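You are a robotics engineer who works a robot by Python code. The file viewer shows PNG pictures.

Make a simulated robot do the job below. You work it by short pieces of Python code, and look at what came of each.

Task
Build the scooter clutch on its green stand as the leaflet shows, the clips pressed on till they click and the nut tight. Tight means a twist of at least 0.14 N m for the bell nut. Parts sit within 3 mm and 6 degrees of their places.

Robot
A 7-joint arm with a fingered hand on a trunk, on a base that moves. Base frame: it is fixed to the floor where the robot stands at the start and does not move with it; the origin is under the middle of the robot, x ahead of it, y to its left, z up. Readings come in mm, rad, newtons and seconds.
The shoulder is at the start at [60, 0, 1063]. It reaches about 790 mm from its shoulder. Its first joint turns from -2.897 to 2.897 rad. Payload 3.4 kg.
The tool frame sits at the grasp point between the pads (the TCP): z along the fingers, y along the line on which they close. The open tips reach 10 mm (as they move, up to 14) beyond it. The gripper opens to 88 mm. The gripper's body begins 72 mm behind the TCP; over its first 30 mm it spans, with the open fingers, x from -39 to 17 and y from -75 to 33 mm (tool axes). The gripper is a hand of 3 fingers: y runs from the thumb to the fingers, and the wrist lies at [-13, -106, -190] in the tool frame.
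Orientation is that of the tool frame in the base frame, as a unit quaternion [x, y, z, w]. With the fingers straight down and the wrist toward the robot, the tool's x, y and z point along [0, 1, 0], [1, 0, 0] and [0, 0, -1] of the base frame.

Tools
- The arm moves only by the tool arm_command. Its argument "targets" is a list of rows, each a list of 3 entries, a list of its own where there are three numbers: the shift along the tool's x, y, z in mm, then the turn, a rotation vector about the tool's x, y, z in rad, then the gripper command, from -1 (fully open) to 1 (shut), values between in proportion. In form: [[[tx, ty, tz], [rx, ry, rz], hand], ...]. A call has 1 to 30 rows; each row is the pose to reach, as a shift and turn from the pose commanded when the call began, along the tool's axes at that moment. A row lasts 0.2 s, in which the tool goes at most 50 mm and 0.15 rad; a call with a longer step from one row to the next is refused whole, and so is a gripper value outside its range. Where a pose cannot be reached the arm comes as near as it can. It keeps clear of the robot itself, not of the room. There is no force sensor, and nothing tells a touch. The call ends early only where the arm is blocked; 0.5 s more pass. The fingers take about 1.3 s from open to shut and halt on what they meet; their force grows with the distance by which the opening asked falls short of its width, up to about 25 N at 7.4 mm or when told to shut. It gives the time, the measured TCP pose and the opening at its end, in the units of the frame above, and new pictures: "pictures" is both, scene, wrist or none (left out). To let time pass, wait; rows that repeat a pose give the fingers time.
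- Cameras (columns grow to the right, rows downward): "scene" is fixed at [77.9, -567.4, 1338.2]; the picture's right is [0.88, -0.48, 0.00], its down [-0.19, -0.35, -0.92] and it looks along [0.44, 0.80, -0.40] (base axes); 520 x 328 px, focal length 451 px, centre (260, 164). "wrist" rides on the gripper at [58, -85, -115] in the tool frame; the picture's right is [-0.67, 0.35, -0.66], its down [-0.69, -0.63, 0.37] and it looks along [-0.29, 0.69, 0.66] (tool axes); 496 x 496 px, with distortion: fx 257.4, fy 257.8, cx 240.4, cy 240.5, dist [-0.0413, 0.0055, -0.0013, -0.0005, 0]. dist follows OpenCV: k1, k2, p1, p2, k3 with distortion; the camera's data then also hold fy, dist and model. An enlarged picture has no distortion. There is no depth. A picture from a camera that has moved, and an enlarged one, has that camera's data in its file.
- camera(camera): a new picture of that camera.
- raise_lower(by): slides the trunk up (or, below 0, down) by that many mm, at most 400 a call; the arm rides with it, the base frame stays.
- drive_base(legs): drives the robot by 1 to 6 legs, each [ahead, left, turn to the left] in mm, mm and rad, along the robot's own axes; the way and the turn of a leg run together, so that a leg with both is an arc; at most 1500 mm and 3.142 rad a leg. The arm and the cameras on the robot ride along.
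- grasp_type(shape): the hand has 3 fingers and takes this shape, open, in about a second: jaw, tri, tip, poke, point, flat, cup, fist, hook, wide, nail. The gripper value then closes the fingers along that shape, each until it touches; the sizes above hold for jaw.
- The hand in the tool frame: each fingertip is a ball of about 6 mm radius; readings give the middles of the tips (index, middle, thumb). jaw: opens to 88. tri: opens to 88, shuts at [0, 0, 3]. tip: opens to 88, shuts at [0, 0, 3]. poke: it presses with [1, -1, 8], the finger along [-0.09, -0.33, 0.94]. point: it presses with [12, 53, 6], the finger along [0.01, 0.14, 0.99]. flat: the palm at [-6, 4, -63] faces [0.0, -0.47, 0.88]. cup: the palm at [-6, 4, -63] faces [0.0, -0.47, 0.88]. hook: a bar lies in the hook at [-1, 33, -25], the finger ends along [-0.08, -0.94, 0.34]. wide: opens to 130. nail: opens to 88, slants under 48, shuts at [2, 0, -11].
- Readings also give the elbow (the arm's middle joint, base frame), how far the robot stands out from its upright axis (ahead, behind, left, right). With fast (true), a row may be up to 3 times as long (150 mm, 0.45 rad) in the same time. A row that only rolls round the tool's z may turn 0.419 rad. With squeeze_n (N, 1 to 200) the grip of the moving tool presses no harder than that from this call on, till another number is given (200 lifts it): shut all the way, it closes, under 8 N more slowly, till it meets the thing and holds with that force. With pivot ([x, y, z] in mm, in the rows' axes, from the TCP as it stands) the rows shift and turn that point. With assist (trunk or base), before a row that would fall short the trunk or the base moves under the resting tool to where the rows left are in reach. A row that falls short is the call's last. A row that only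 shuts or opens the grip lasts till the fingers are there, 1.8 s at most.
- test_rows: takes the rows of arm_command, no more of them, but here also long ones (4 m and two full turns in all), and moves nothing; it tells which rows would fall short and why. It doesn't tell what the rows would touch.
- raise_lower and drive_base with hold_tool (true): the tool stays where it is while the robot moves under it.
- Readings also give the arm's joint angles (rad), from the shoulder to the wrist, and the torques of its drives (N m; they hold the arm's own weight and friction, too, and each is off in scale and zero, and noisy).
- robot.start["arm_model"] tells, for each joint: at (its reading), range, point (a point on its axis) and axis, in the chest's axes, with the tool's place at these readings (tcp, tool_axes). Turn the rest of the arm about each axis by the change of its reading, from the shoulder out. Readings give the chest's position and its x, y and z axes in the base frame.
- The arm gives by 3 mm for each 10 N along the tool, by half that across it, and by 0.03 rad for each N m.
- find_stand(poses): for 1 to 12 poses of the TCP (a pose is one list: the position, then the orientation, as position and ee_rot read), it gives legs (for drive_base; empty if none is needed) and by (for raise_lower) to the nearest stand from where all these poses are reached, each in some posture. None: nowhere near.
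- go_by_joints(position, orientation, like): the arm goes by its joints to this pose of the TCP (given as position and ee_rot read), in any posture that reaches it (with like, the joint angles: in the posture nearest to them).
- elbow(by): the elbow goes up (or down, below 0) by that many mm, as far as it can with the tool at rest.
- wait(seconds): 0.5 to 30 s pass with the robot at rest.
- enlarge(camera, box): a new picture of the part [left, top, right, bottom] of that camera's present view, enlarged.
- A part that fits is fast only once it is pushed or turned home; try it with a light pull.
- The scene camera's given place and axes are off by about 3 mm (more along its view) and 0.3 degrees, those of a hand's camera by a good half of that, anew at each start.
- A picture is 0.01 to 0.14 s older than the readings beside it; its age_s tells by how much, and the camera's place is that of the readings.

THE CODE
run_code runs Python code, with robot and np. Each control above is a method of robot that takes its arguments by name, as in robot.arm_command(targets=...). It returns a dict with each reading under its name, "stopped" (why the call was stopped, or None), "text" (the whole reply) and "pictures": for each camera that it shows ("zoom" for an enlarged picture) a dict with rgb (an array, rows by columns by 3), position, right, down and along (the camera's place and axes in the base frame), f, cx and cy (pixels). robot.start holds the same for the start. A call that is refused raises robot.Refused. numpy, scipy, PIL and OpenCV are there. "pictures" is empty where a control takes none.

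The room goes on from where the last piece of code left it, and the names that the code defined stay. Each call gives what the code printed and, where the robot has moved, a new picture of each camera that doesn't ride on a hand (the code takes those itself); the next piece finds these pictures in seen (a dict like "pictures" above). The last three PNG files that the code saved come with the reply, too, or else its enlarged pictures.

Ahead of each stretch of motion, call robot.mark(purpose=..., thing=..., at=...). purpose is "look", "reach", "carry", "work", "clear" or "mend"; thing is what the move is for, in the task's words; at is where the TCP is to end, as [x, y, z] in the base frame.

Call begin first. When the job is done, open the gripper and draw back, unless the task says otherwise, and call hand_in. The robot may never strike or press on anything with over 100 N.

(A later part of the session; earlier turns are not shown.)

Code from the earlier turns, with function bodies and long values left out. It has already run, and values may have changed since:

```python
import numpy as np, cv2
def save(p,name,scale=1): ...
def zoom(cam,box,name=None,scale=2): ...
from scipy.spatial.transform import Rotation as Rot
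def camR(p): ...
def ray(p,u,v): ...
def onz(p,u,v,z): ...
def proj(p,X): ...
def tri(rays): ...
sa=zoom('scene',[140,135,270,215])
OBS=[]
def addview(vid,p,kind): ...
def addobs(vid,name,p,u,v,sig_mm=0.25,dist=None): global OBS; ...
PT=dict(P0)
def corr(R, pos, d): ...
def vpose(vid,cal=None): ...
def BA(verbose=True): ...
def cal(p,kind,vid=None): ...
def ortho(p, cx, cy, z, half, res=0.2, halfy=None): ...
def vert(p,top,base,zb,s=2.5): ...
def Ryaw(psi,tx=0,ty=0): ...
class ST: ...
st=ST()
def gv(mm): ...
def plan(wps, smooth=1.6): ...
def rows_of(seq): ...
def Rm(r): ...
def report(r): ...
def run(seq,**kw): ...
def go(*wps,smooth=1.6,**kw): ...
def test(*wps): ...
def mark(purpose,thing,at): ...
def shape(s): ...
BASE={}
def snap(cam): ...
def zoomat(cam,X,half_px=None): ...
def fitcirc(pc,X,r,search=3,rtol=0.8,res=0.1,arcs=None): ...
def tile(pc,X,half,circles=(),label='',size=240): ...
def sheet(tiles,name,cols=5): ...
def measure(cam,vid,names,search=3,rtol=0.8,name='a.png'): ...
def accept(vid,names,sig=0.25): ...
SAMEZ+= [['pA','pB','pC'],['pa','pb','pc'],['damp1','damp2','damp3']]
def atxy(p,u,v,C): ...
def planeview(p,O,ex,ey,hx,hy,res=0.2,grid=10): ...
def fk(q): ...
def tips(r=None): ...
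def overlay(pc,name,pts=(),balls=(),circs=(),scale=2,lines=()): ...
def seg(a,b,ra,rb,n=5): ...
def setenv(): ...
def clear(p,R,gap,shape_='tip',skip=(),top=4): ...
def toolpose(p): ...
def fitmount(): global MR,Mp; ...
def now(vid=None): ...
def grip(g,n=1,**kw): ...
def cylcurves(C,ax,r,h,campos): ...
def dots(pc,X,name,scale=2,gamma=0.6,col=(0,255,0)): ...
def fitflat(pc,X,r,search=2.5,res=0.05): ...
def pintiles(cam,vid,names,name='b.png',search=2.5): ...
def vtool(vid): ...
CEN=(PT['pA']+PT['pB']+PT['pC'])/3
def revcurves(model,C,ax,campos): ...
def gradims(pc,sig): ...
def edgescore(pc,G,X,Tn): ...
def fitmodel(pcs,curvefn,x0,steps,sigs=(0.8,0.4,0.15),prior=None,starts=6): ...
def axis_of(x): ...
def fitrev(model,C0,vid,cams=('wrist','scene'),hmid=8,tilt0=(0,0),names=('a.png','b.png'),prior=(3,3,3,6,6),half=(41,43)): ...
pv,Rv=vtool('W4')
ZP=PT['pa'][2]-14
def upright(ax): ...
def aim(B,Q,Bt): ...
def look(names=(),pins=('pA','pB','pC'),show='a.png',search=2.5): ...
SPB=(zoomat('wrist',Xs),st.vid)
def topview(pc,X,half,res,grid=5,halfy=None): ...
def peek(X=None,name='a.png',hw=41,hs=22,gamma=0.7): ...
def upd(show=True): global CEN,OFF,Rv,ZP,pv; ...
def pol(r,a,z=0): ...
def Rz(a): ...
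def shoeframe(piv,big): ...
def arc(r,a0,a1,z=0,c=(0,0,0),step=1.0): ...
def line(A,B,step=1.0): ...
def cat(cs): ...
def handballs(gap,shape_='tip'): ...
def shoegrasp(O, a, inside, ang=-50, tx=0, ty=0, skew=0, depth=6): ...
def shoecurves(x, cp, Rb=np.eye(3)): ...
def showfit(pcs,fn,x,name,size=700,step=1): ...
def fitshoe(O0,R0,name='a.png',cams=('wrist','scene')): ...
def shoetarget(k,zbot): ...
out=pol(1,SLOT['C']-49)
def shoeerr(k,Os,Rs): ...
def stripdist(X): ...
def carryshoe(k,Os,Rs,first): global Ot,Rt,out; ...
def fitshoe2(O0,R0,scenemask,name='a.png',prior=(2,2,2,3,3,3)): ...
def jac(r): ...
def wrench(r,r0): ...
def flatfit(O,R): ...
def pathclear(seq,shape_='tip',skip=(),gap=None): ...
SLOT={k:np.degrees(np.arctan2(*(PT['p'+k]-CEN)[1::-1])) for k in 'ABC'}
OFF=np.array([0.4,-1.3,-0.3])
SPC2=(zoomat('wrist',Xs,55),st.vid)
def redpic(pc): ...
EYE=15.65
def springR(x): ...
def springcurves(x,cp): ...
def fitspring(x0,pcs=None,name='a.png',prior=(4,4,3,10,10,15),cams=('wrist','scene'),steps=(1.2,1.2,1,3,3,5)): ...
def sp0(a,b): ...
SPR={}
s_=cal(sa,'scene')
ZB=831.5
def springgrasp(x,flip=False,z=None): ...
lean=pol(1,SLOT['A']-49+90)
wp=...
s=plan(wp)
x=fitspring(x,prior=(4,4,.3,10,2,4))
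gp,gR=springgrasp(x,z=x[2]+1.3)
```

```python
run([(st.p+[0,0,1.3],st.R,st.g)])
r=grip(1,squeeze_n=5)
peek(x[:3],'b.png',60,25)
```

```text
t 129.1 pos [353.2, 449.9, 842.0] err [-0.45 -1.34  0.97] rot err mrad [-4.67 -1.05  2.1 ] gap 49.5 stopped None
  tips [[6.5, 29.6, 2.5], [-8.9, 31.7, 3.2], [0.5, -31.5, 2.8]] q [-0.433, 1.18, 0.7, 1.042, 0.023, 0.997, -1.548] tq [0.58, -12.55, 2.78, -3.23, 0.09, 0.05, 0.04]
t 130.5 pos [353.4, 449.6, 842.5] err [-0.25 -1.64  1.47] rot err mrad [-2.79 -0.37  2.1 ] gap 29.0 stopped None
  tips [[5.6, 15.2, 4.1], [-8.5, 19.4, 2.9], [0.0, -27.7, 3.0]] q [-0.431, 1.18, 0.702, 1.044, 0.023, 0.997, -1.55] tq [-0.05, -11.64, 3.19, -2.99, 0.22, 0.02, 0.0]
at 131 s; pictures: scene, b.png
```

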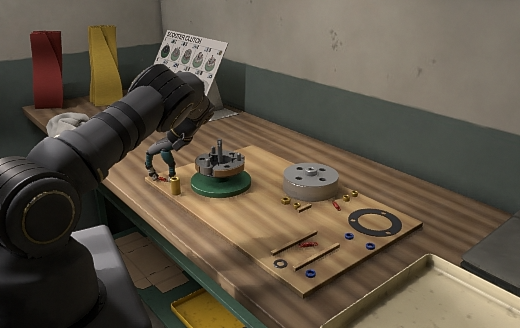

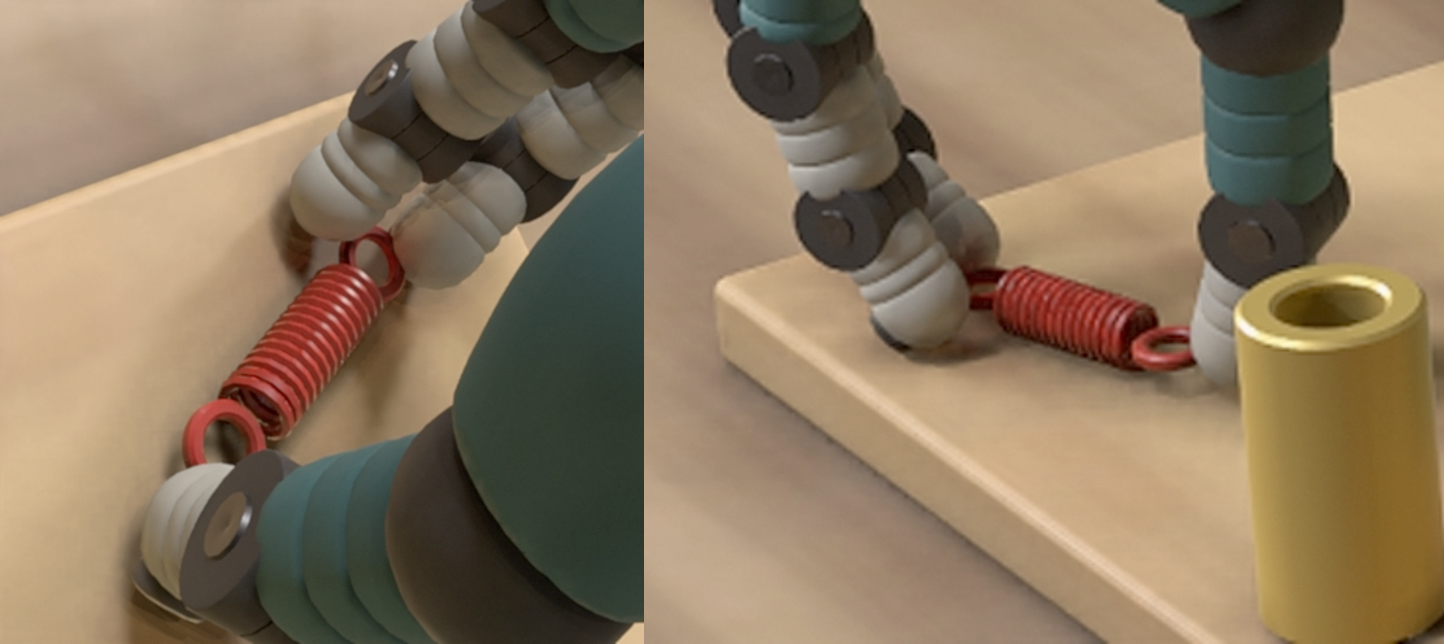

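```python
mark('carry','spring',np.r_[CEN[:2],0]+pol(30.3,SLOT['A']+3,ZP+30))
r=go(dict(p=st.p+[0,0,8],v=5),dict(p=st.p+[0,0,22],v=9))
look(['sleeve'],[],show=None);accept(st.vid,['sleeve'],0.12);BA(False);upd()
x=fitspring(x+[2,-3,19,4,0,0]);peek(x[:3],'b.png',60,25)
```

```text
t 132.1 pos [353.4, 449.2, 862.3] err [-0.25 -2.04 -0.73] rot err mrad [-1.6   2.2   2.11] gap 0.0 stopped None
  tips [[4.6, 3.2, 4.5], [-10.5, 3.4, 3.9], [-0.2, -7.6, 3.2]] q [-0.424, 1.138, 0.71, 1.051, 0.03, 1.025, -1.529] tq [0.16, -13.76, 3.76, -3.65, 0.41, -0.04, 0.11]
W30 {'sleeve': [0.3, -0.1]}
OFF [-0.31 -0.79  0.47] rot [-3.94 -0.34  2.64] CEN [477.95 359.46 917.97]
spring [354.29 449.96 854.37 120.93   2.6   -8.65] score 0.015
at 132 s; pictures: scene, a.png, b.png
```

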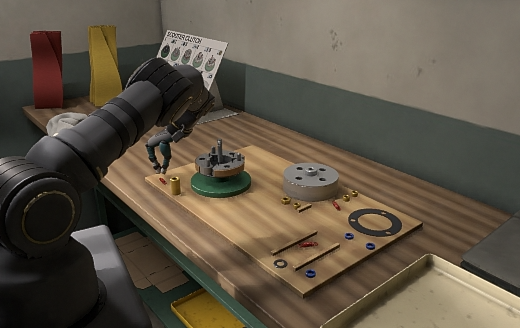

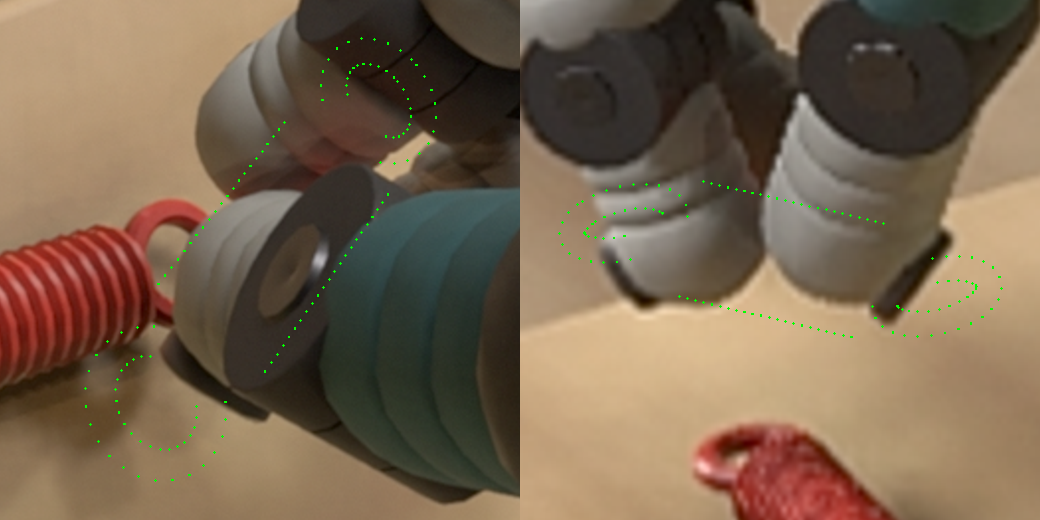

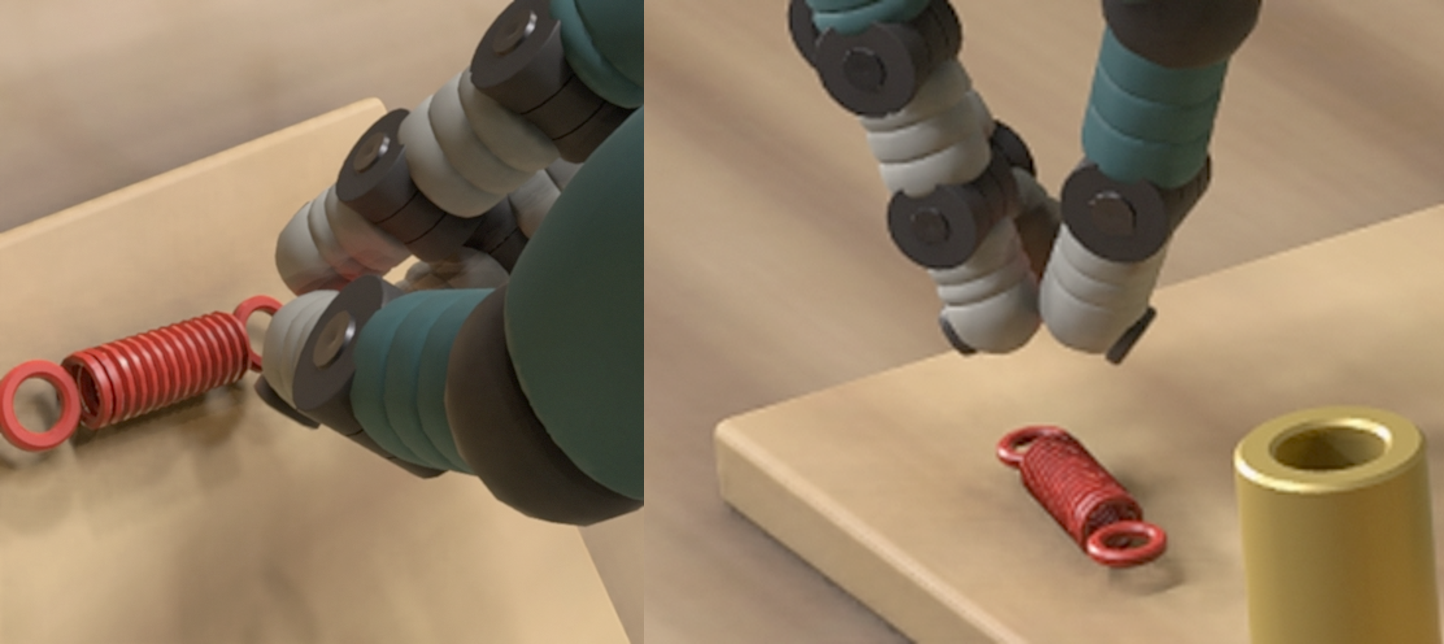

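```python
pcs=[cal(zoomat('wrist',[345,445,836],70),'wrist',st.vid),cal(zoomat('scene',[345,445,836],43),'scene')]
def redguess(pc,z):
    m=redpic(pc)['rgb'][...,0]>100;n,lab,stt,cen=cv2.connectedComponentsWithStats(m.astype(np.uint8));k=1+np.argmax(stt[1:,4]);v,u=np.nonzero(lab==k)
    P=np.array([onz(pc,a+.5,b+.5,z) for a,b in zip(u[::7],v[::7])]);c=P.mean(0);e=np.linalg.svd(P[:,:2]-c[:2],full_matrices=False)[2][0]
    return np.r_[c,np.degrees(np.arctan2(e[1],e[0]))%180,0,0]
g_=redguess(pcs[1],835.6);print(g_,redguess(pcs[0],835.6))
x=fitspring(g_,pcs,prior=(4,4,.5,15,2,5),steps=(2,2,.5,6,1,3));SPR['A']=x
mark('mend','spring',np.r_[x[:2],840])
r=shape('nail')
peek(st.p,'b.png',90,35)
```

```text
[353.43 439.28 835.6   92.71   0.     0.  ] [353.45 436.98 835.6   94.55   0.     0.  ]
spring [353.25 439.87 835.63  93.24  -0.53  -3.66] score 0.358
t 133.0 pos [352.9, 449.2, 862.4] err [-0.75 -2.04 -0.63] rot err mrad [-1.6   2.2   2.11] gap 77.1 stopped None
  tips [[0.9, 47.0, 2.5], [-8.2, -4.7, -37.4], [0.8, -47.6, 2.4]] q [-0.424, 1.138, 0.71, 1.054, 0.03, 1.025, -1.529] tq [0.08, -13.27, 3.63, -3.87, 0.36, 0.01, 0.07]
at 133 s; pictures: scene, a.png, b.png
```

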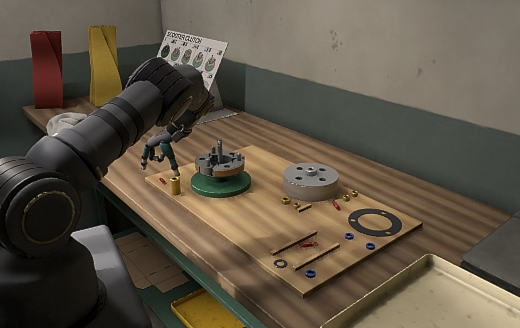

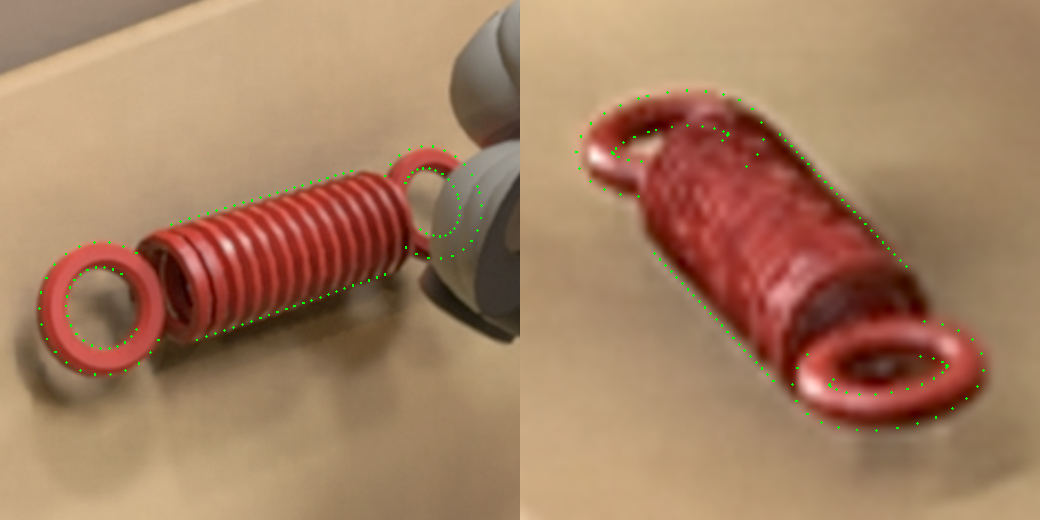

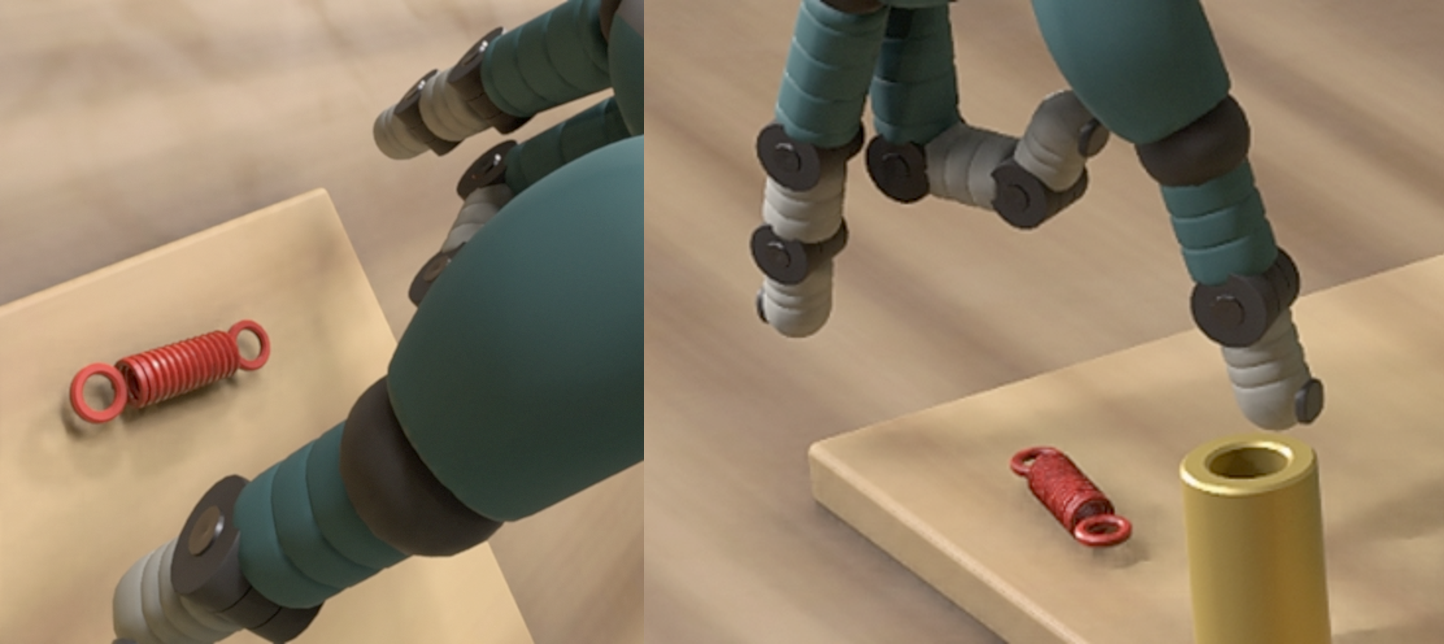

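```python
gR=Ryaw(x[3]);gp=np.r_[x[:2],ZB+6+2.5]-gR@np.array([0.3,0,0])
wp=[dict(p=st.p+[0,0,0],g=gv(56),n=1.5,R=Ryaw(122)),dict(p=gp-OFF+[0,0,12],R=gR,g=gv(47)),dict(p=gp-OFF+[0,0,6],v=3)]
s=plan(wp);print(pathclear(s,'nail'),clear(gp,gR,47,'nail'))
r=run(s)
look(['sleeve'],[],show=None);accept(st.vid,['sleeve'],0.12);BA(False);upd()
peek(x[:3],'b.png',60,25)
```

```text
[(15.7, 'thumb', 'sleeve', 9), (15.8, 'thumb', 'sleeve', 8), (16.3, 'thumb', 'sleeve', 7)] [(14.6, 'thumb', 'sleeve'), (44.5, 'flange', 'pA'), (47.8, 'thumb', 'green'), (49.2, 'flange', 'sleeve')]
t 135.7 pos [353.7, 439.2, 845.8] err [-0.17 -1.48  0.27] rot err mrad [-2.05  1.94  1.46] gap 48.0 stopped None
  tips [[-0.1, 29.3, -11.1], [-7.3, -2.9, -39.8], [-0.1, -28.6, -10.9]] q [-0.384, 0.878, 0.59, 1.548, 0.164, 0.4, -1.072] tq [0.16, -11.72, 3.24, -4.09, 0.17, -0.13, 0.05]
W31 {'sleeve': [1.0, -0.1]}
OFF [-0.78 -1.01 -0.53] rot [-1.11  3.4   0.13] CEN [477.97 359.45 918.  ]
at 136 s; pictures: scene, b.png
```

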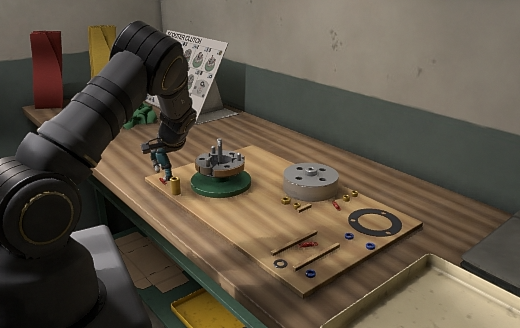

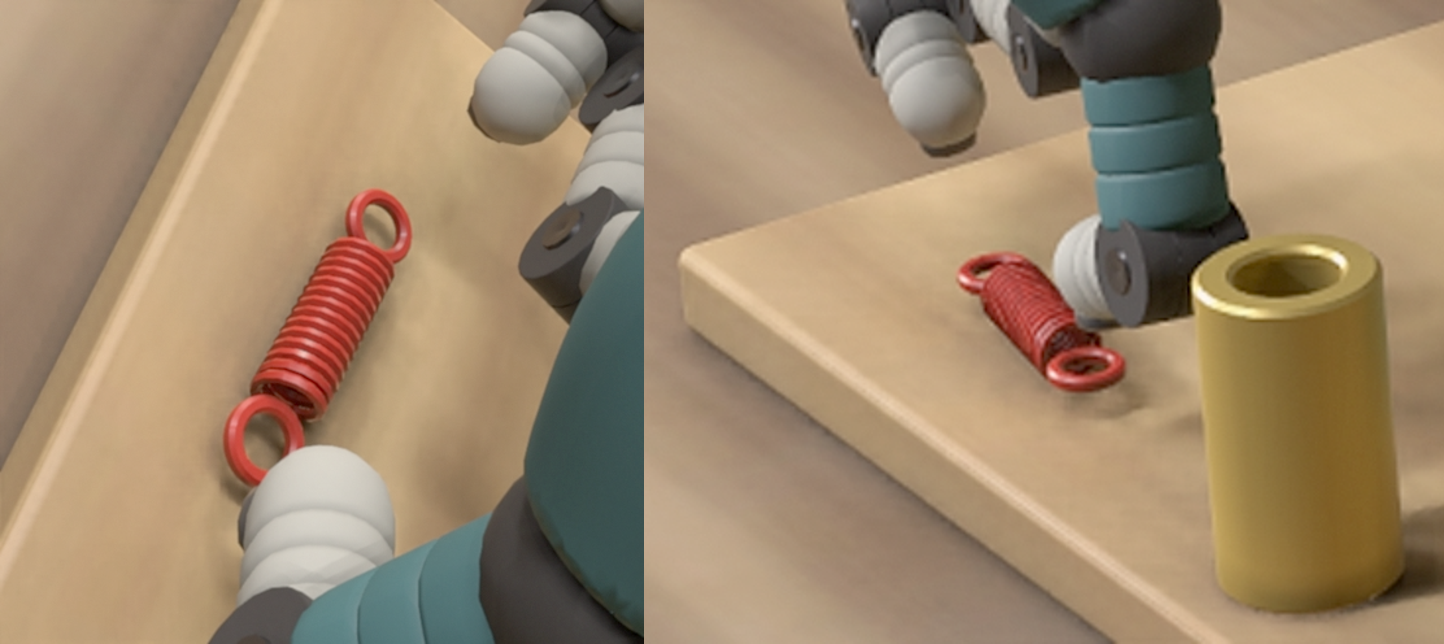

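```python
T=pv+np.array(st.last['fingertips'])@Rv.T
pw=cal(zoomat('wrist',T[0],41),'wrist',st.vid);ps=cal(zoomat('scene',T[0],43),'scene')
a=overlay(pw,None,balls=[(T[0],6)],scale=3);c=proj(pw,T[0])*3;a=a.crop([int(c[0]-350),int(c[1]-350),int(c[0]+350),int(c[1]+350)])
b=overlay(ps,None,balls=[(T[0],6),(T[2],6)],scale=4);c=proj(ps,(T[0]+T[2])/2)*4;b=b.crop([int(c[0]-350),int(c[1]-350),int(c[0]+350),int(c[1]+350)])
sheet([a,b],'a.png')
pw=cal(zoomat('wrist',T[2],41),'wrist',st.vid);overlay(pw,'b.png',balls=[(T[2],6)],scale=1.6)
```

```text
at 136 s; pictures: a.png, b.png
```

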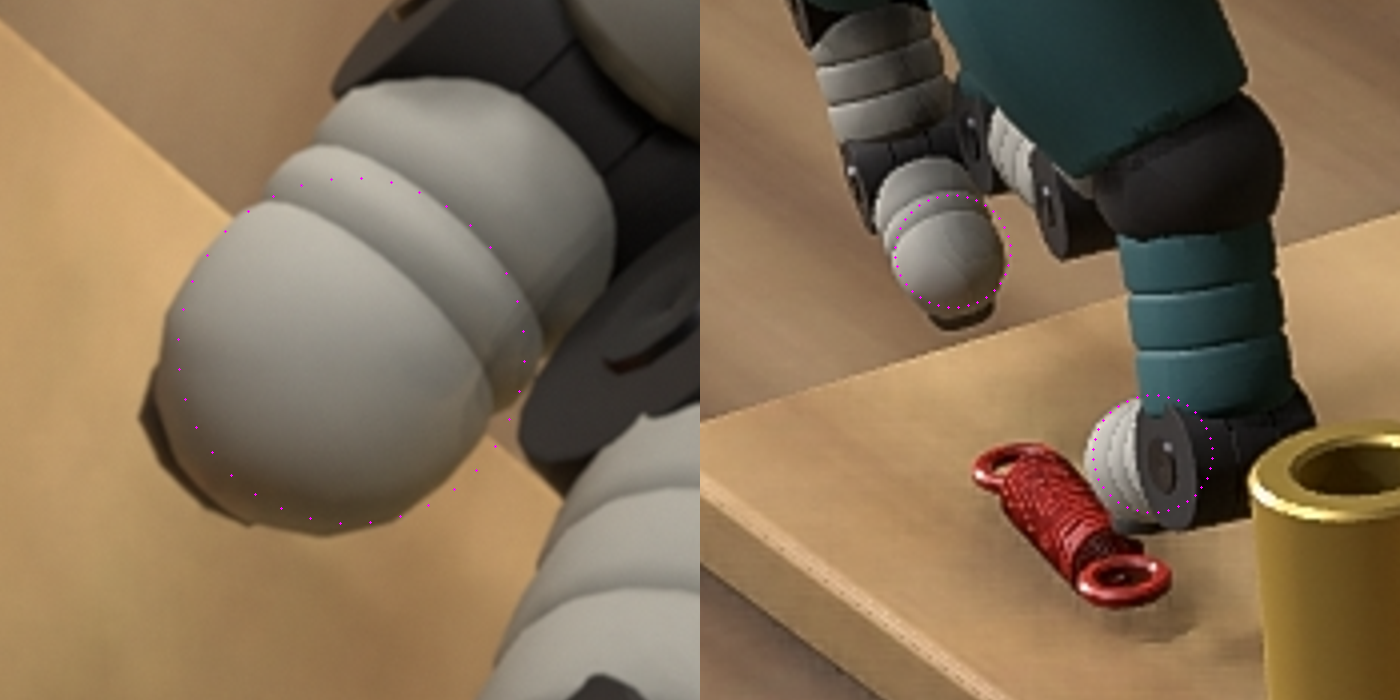

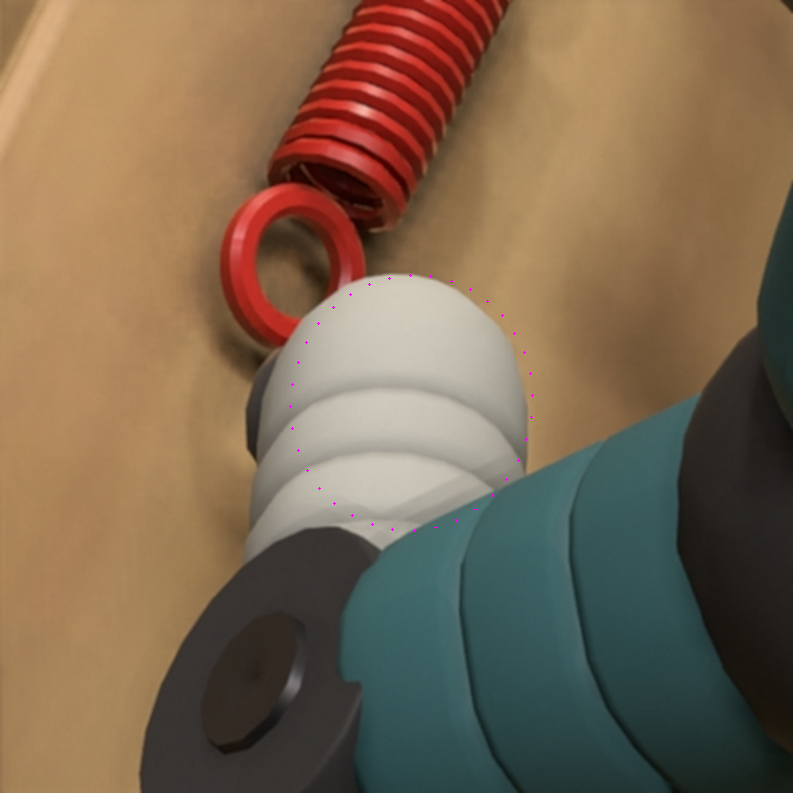

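```python
x=fitspring(x,prior=(4,4,.5,15,2,5));SPR['A']=x
gR=Ryaw(x[3]);gp=np.r_[x[:2],x[2]-4.5+7-11]-gR@np.array([0.6,0.3,0])
r=go(dict(p=gp-OFF+[0,0,8],R=gR,v=8),dict(p=gp-OFF,v=4))
peek(x[:3],'b.png',60,25)
```

```text
spring [353.5  439.46 835.71  93.14  -0.35  -0.88] score 0.367
t 137.8 pos [354.8, 438.8, 829.2] err [-0.1  -1.4   1.46] rot err mrad [-2.05  1.94  3.15] gap 46.8 stopped None
  tips [[-0.1, 29.3, -11.1], [-7.3, -2.9, -39.8], [-1.0, -30.1, -10.6]] q [-0.387, 0.927, 0.586, 1.532, 0.155, 0.375, -1.089] tq [-0.13, -10.83, 2.76, -3.8, 0.09, -0.08, 0.0]
at 138 s; pictures: scene, a.png, b.png
```

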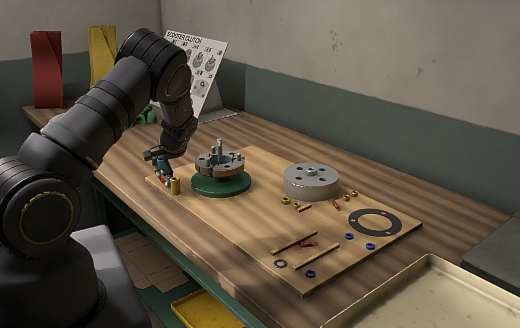

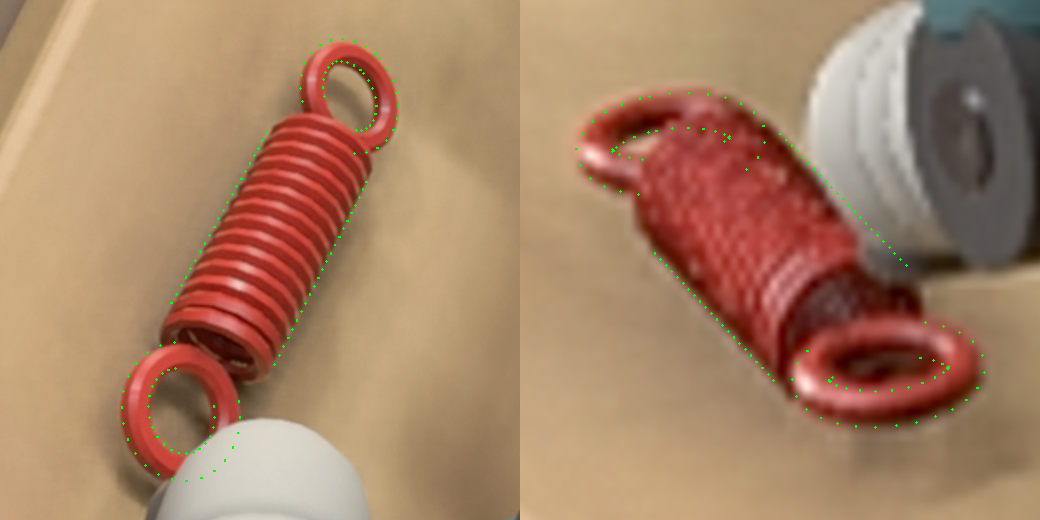

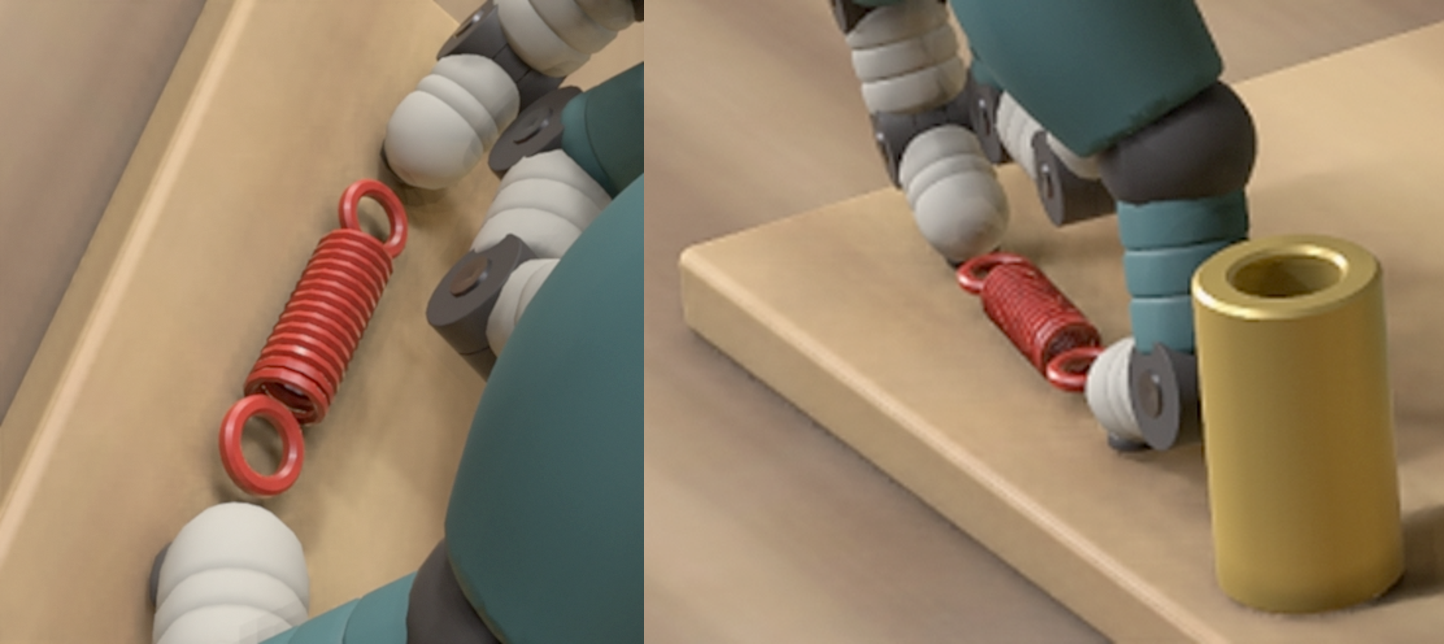

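```python
r=grip(1,squeeze_n=5)
peek(x[:3],'b.png',60,25)
```

```text
t 139.2 pos [356.0, 438.8, 827.9] err [ 1.1  -1.4   0.16] rot err mrad [-2.05  1.94  3.15] gap 33.2 stopped None
  tips [[1.2, 22.3, -10.7], [-8.3, -2.7, -44.7], [0.4, -22.5, -11.7]] q [-0.386, 0.929, 0.588, 1.532, 0.155, 0.374, -1.091] tq [0.19, -11.24, 3.28, -3.79, 0.16, -0.2, 0.05]
at 140 s; pictures: scene, b.png
```

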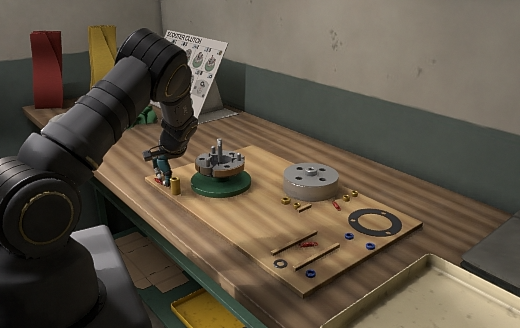

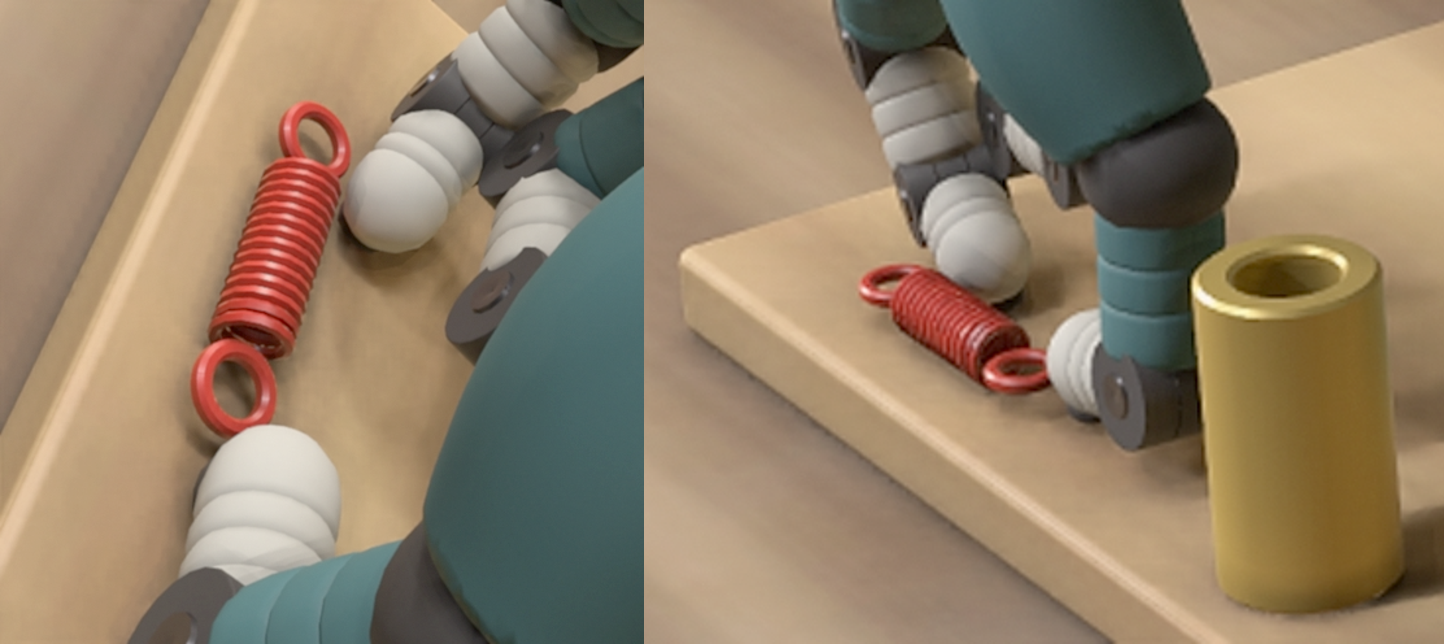

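```python
peek(x[:3],'b.png',70,25)
def springplace(k):   # spring beside pivot pin k
    a=SLOT[k]+3;return np.r_[CEN[:2],ZP+18+4.5]+pol(30.3,a),a
def bodygrasp(c,u,inside,lean,off=8.5,dz=3.0,tx=0):
    # c centre, u azimuth from centre to the pinched end; 'thumb': +x points to that end
    R=Ryaw(u-90,tx,-lean) if inside=='thumb' else Ryaw(u+90,tx,lean)
    return c+pol(off,u,dz)-R@np.array([0.5,0,2.7]),R
for ins in['thumb','index']:
    for lean in[10,15,20,25,30]:
        c,a=springplace('B');p,R=bodygrasp(c,a+90,ins,lean)
        print(ins,lean,clear(p,R,7,'tip',skip=('plate',),top=3),clear(p,R,15,'tip',skip=('plate',),top=2))
```

```text
thumb 10 [(-0.5, 'thumb', 'shaft'), (1.7, 'index', 'pB'), (9.9, 'middle', 'pB')] [(-1.7, 'thumb', 'shaft'), (0.4, 'index', 'pB')]
thumb 15 [(1.1, 'thumb', 'shaft'), (1.8, 'index', 'pB'), (10.7, 'middle', 'pB')] [(-0.2, 'thumb', 'shaft'), (0.5, 'index', 'pB')]
thumb 20 [(1.9, 'index', 'pB'), (2.4, 'thumb', 'shaft'), (11.4, 'middle', 'pB')] [(0.5, 'index', 'pB'), (1.3, 'thumb', 'shaft')]
thumb 25 [(1.9, 'index', 'pB'), (3.8, 'thumb', 'shaft'), (12.2, 'middle', 'pB')] [(0.6, 'index', 'pB'), (2.7, 'thumb', 'shaft')]
thumb 30 [(1.9, 'index', 'pB'), (5.1, 'thumb', 'shaft'), (13.1, 'middle', 'pB')] [(0.6, 'index', 'pB'), (3.9, 'thumb', 'shaft')]
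index 10 [(-0.6, 'index', 'shaft'), (0.9, 'thumb', 'pB'), (11.7, 'middle', 'shaft')] [(-1.6, 'index', 'shaft'), (0.2, 'thumb', 'pB')]
index 15 [(1.3, 'thumb', 'pB'), (1.5, 'index', 'shaft'), (13.7, 'middle', 'shaft')] [(0.3, 'thumb', 'pB'), (0.7, 'index', 'shaft')]
index 20 [(1.7, 'thumb', 'pB'), (3.7, 'index', 'shaft'), (15.6, 'middle', 'shaft')] [(0.3, 'thumb', 'pB'), (2.2, 'index', 'shaft')]
index 25 [(1.7, 'thumb', 'pB'), (5.2, 'index', 'shaft'), (14.5, 'middle', 'pC')] [(0.4, 'thumb', 'pB'), (3.2, 'index', 'shaft')]
index 30 [(1.7, 'thumb', 'pB'), (6.4, 'index', 'shaft'), (13.4, 'middle', 'pC')] [(0.4, 'thumb', 'pB'), (4.1, 'index', 'shaft')]
at 140 s; pictures: b.png
```

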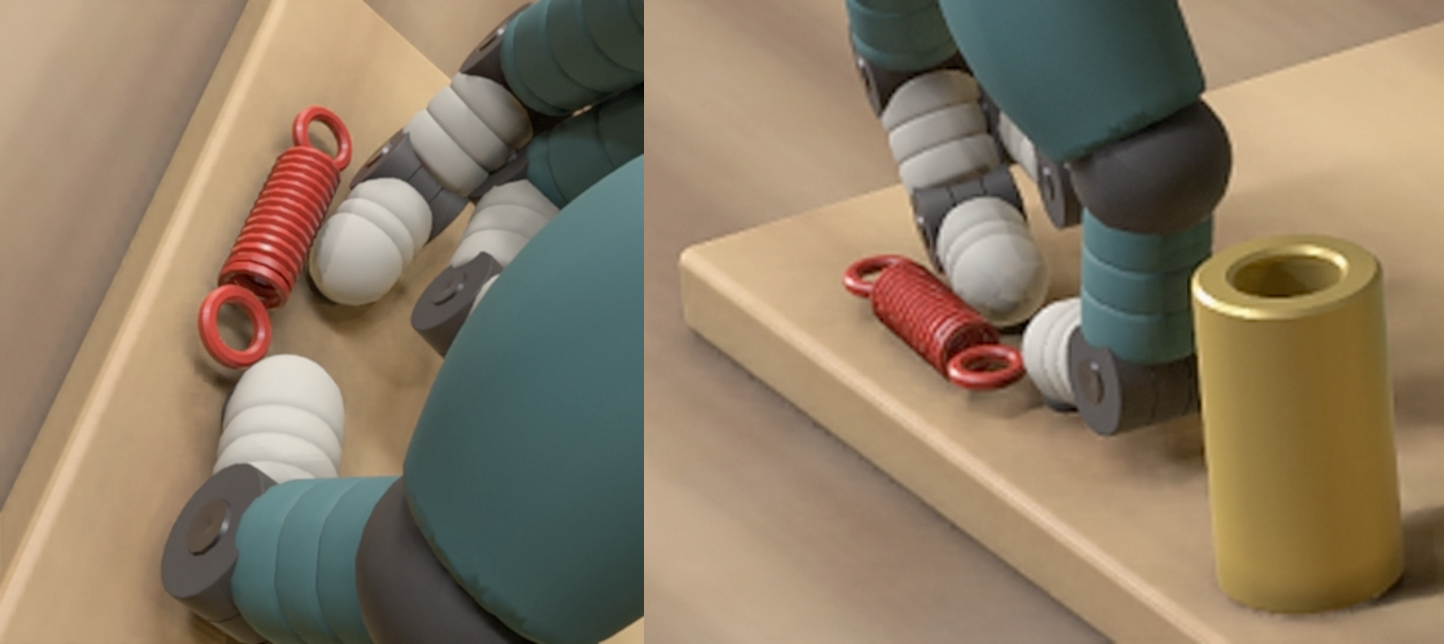

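```python
gp,gR=bodygrasp(np.array([342,452,835.7]),100,'thumb',22)
wp=[dict(p=st.p+[3,0,10],g=gv(28),v=8),dict(p=st.p+[0,8,40],v=20,R=Ryaw(80)),dict(p=gp+[0,0,40],R=gR)]
s=plan(wp);print(pathclear(s,'nail'),clear(s[-1][0],gR,88,'tip'));test(*wp,dict(p=gp))
r=run(s);shape('tip')
look(['sleeve'],['pA','pC','pc'],show='b.png');save(BASE['wrist'],'c.png',2)
pcs=[cal(zoomat('wrist',[342,452,836],55),'wrist',st.vid),cal(zoomat('scene',[342,452,836],43),'scene')]
g_=redguess(pcs[1],835.6);x=fitspring(g_,pcs,prior=(4,4,.5,15,2,5),steps=(2,2,.5,6,1,3))
```

```text
[(16.8, 'thumb', 'sleeve', 1), (19.0, 'thumb', 'sleeve', 0), (20.6, 'thumb', 'sleeve', 2)] [(67.6, 'index', 'green'), (78.0, 'index', 'plate'), (83.8, 'middle', 'sleeve'), (86.0, 'index', 'pc')]
every row is in reach
fingertips at the last pose, as now bent (base frame): [[349.0, 467.0, 849.0], [336.0, 467.0, 881.0], [325.0, 463.0, 850.0]]
t 144.0 pos [340.2, 459.4, 880.9] err [-0.23 -1.51 -0.49] rot err mrad [ 1.49 -0.81 -1.35] gap 27.0 stopped None
  tips [[0.7, 20.3, -9.6], [-8.2, -3.2, -40.6], [1.3, -20.2, -10.7]] q [-1.723, 1.199, -0.955, 1.089, 0.147, 1.056, 0.888] tq [-0.26, -13.21, -4.31, -3.02, -0.46, -0.16, 0.03]
t 144.9 pos [340.1, 459.3, 881.1] err [-0.33 -1.61 -0.29] rot err mrad [ 1.49 -0.81 -1.35] gap 75.3 stopped None
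  tips [[0.4, 48.0, 2.4], [-8.2, -3.2, -40.6], [2.0, -48.6, 0.7]] q [-1.724, 1.197, -0.955, 1.091, 0.147, 1.054, 0.887] tq [0.0, -12.97, -4.14, -3.25, -0.37, -0.09, 0.06]
W32 {'pA': [-1.8, 0.7], 'pC': [2.1, -0.1], 'pc': [0.6, -0.2], 'sleeve': [-0.4, -0.8]}
spring [340.46 445.72 835.8   95.8   -0.08   0.87] score 0.399
at 147 s; pictures: scene, b.png, c.png, a.png
```

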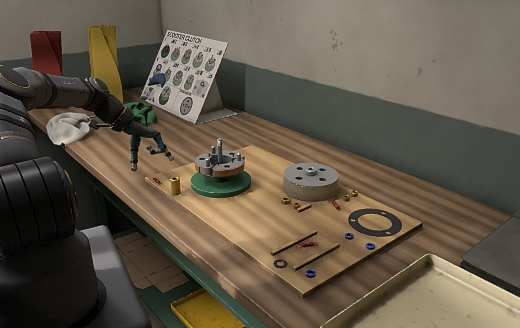

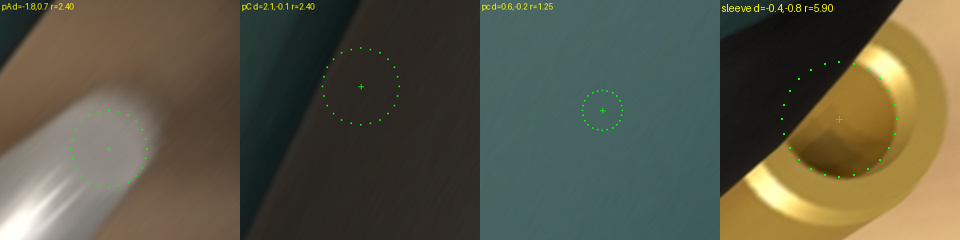

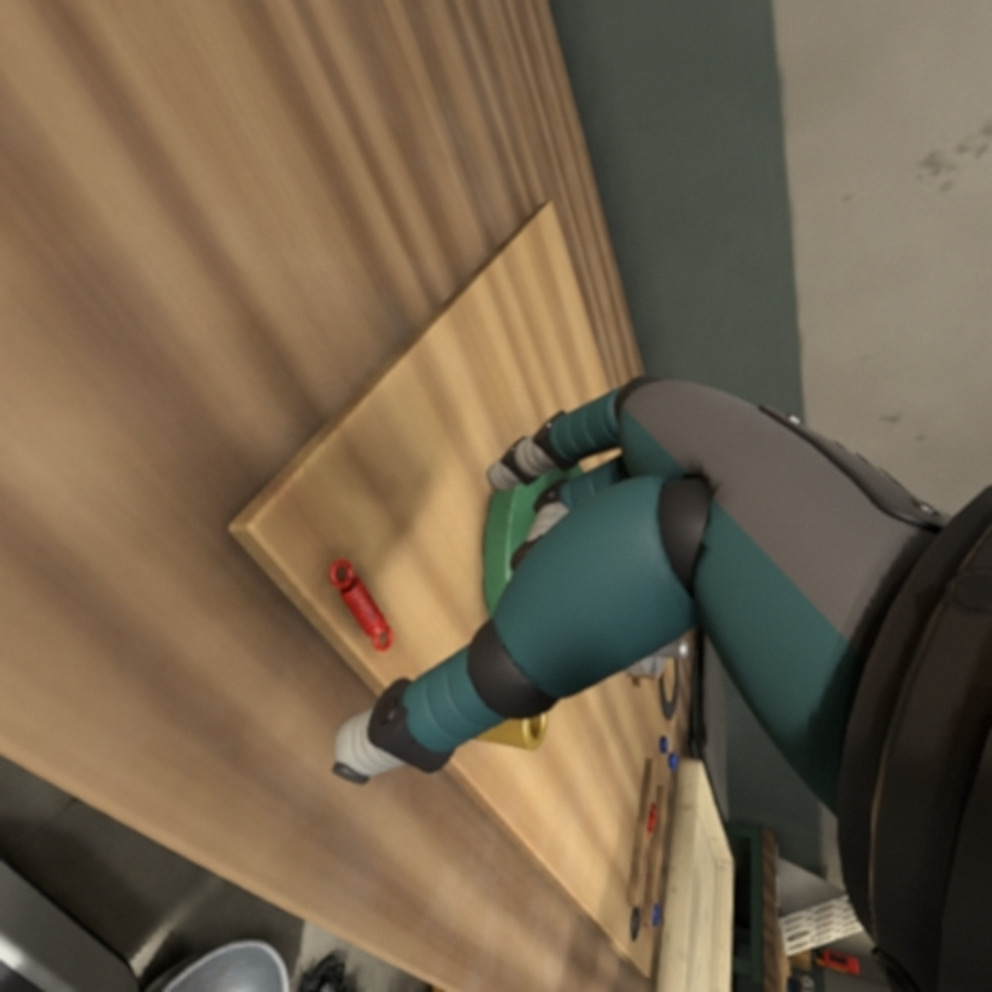

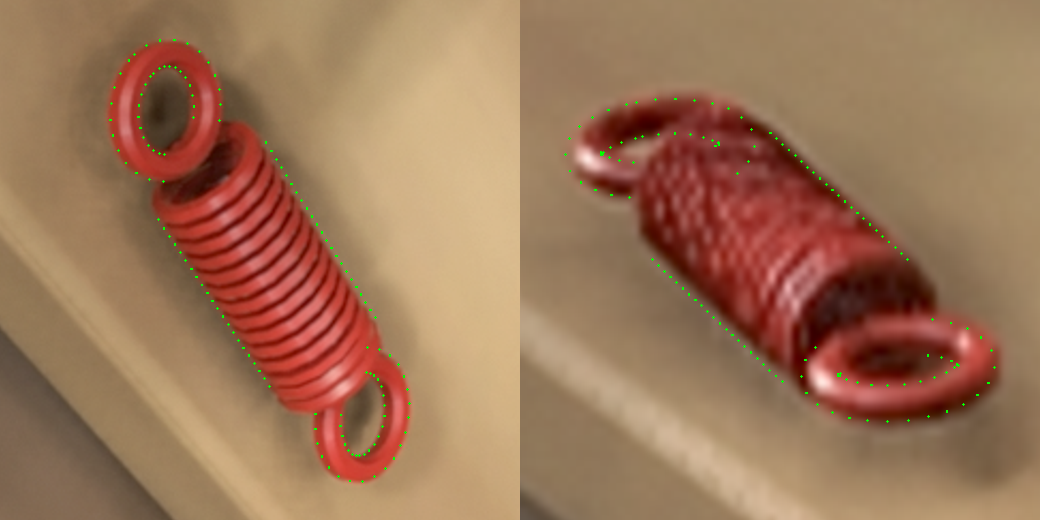

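```python
SPR['A']=x.copy()
def springeyes(x): R=springR(x);return x[:3]+R[:,0]*EYE,x[:3]-R[:,0]*EYE
def markspring(tag,x,zs=835.8):
    # use a resting spring as a landmark for the present wrist view
    for cam,vid in(('wrist',st.vid),('scene','S')):
        if cam=='scene' and any(o[0]=='S' and o[1]==tag+'1' for o in OBS): continue
        p=zoomat(cam,x[:3],55 if cam=='wrist' else 43);pc=cal(p,cam,vid if cam=='wrist' else None)
        y,s=fitmodel([redpic(pc)],lambda y,cp:springcurves(np.r_[y[:2],zs,y[2],0,0],cp),[x[0],x[1],x[3]],[1,1,3],sigs=(1,0.4,0.2),starts=3)
        print(cam,y,'%.2f'%s)
        for i,E in enumerate(springeyes(np.r_[y[:2],zs,y[2],0,0])):
            PT.setdefault(tag+str(i+1),E);uv=proj(pc,E);addobs(vid,tag+str(i+1),p,uv[0],uv[1],0.2)
            if tag+str(i+1) not in SPZ: SPZ.append(tag+str(i+1))
    BA(False);upd();a,b=PT[tag+'1'],PT[tag+'2'];return np.r_[(a+b)/2,np.degrees(np.arctan2(*(a-b)[1::-1])),0,0]
SPZ=[];SAMEZ.append(SPZ)
x=markspring('sA',x);print(x)
gp,gR=bodygrasp(x[:3],x[3],'thumb',22,off=8.0,dz=3.2)
r=go(dict(p=gp-OFF+[0,0,18],R=gR,g=gv(19),n=6),dict(p=gp-OFF,v=5))
peek(x[:3],'b.png',50,22)
```

```text
wrist [340.43 445.73  95.54] 0.46
scene [340.57 445.86  95.68] 0.34
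OFF [-1.06 -0.84 -0.92] rot [ 2.32 -1.45 -1.68] CEN [477.97 359.45 917.99]
[340.52 445.73 835.85  95.62   0.     0.  ]
t 155.5 pos [340.9, 454.1, 842.6] err [ 0.16 -0.97 -0.06] rot err mrad [-0.53 -0.3   4.3 ] gap 20.4 stopped None
  tips [[0.4, 14.8, 2.8], [-6.8, -3.2, -40.0], [0.6, -16.2, 1.9]] q [-1.693, 1.285, -0.93, 1.047, 0.166, 1.068, 0.976] tq [0.21, -12.55, -4.11, -3.15, -0.38, -0.11, 0.09]
at 155 s; pictures: scene, b.png
```

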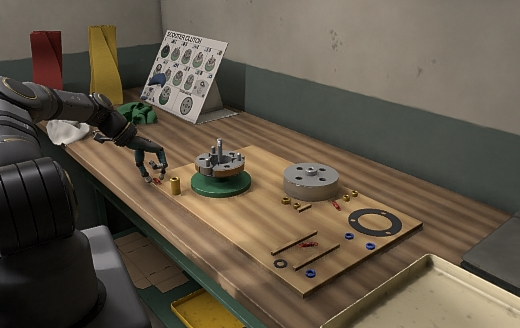

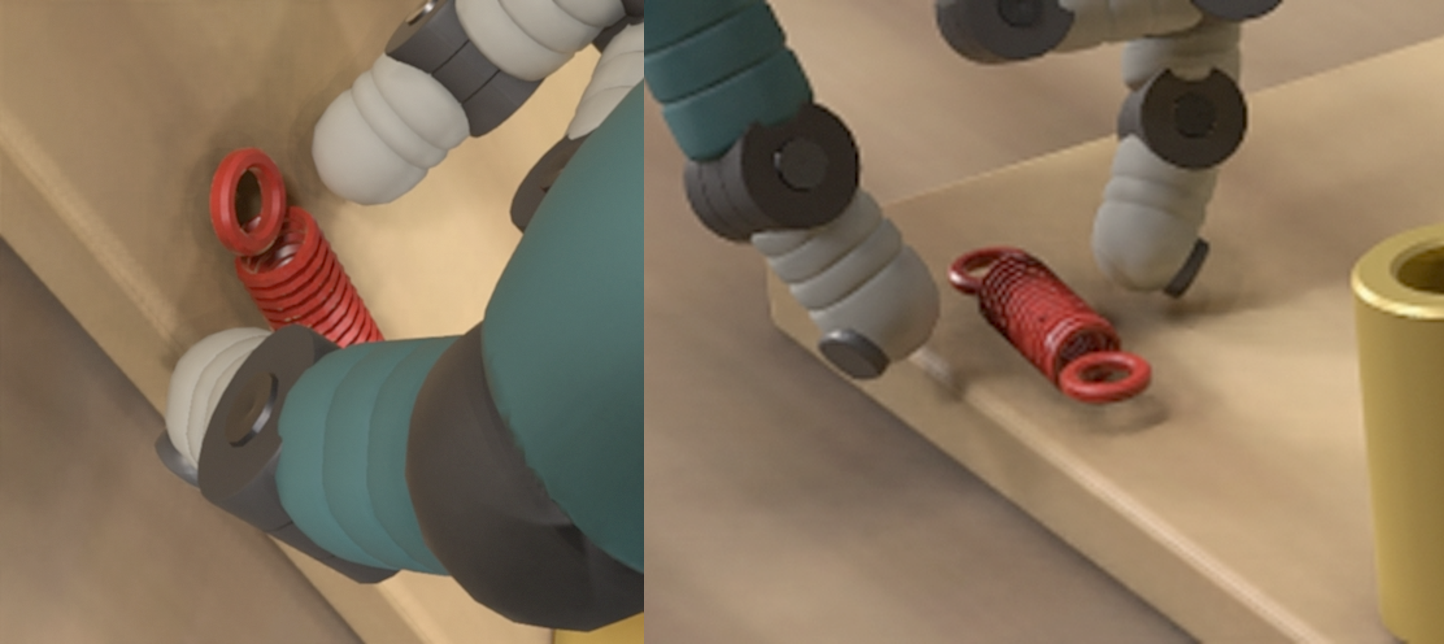

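```python
look([],[],show=None);upd()
def ballcurves(x,cp,r,toward):
    v=x[:3]-cp;L=np.linalg.norm(v);v/=L;a=toward-v*(toward@v);a/=np.linalg.norm(a);b=np.cross(v,a);t=np.radians(np.arange(-75,76,5))[:,None]
    return x[:3]+r*(np.cos(t)*a+np.sin(t)*b),-np.sin(t)*a+np.cos(t)*b
def fitball(i,r,name):
    T0=pv+Rv@np.array(st.last['fingertips'][i]);tw=Rv@np.array([0,0.75 if i==2 else -0.75,0.66])
    pcs=[cal(zoomat(c,T0,41 if c=='wrist' else 43),c,st.vid if c=='wrist' else None) for c in('wrist','scene')]
    fn=lambda x,cp:ballcurves(x,cp,r,tw);y,s=fitmodel(pcs,fn,T0,[.8,.8,.8],sigs=(.6,.25),prior=np.array([2,2,2]),starts=3);showfit(pcs,fn,y,name,size=400);return y
Rs_=springR(x)
for i,r_,n in[(0,5.8,'a.png'),(2,6.4,'b.png')]:
    y=fitball(i,r_,n);print(i,'tool',Rv.T@(y-pv),'rel spring',Rs_.T@(y-x[:3]))
```

```text
W33 {}
OFF [-0.32 -0.51 -0.78] rot [0.41 0.41 5.92] CEN [477.97 359.45 917.99]
0 tool [ 0.68 14.4   3.21] rel spring [  8.32 -15.17   2.79]
2 tool [  0.55 -16.29   2.8 ] rel spring [ 8.17 15.52  3.24]
at 155 s; pictures: a.png, b.png
```

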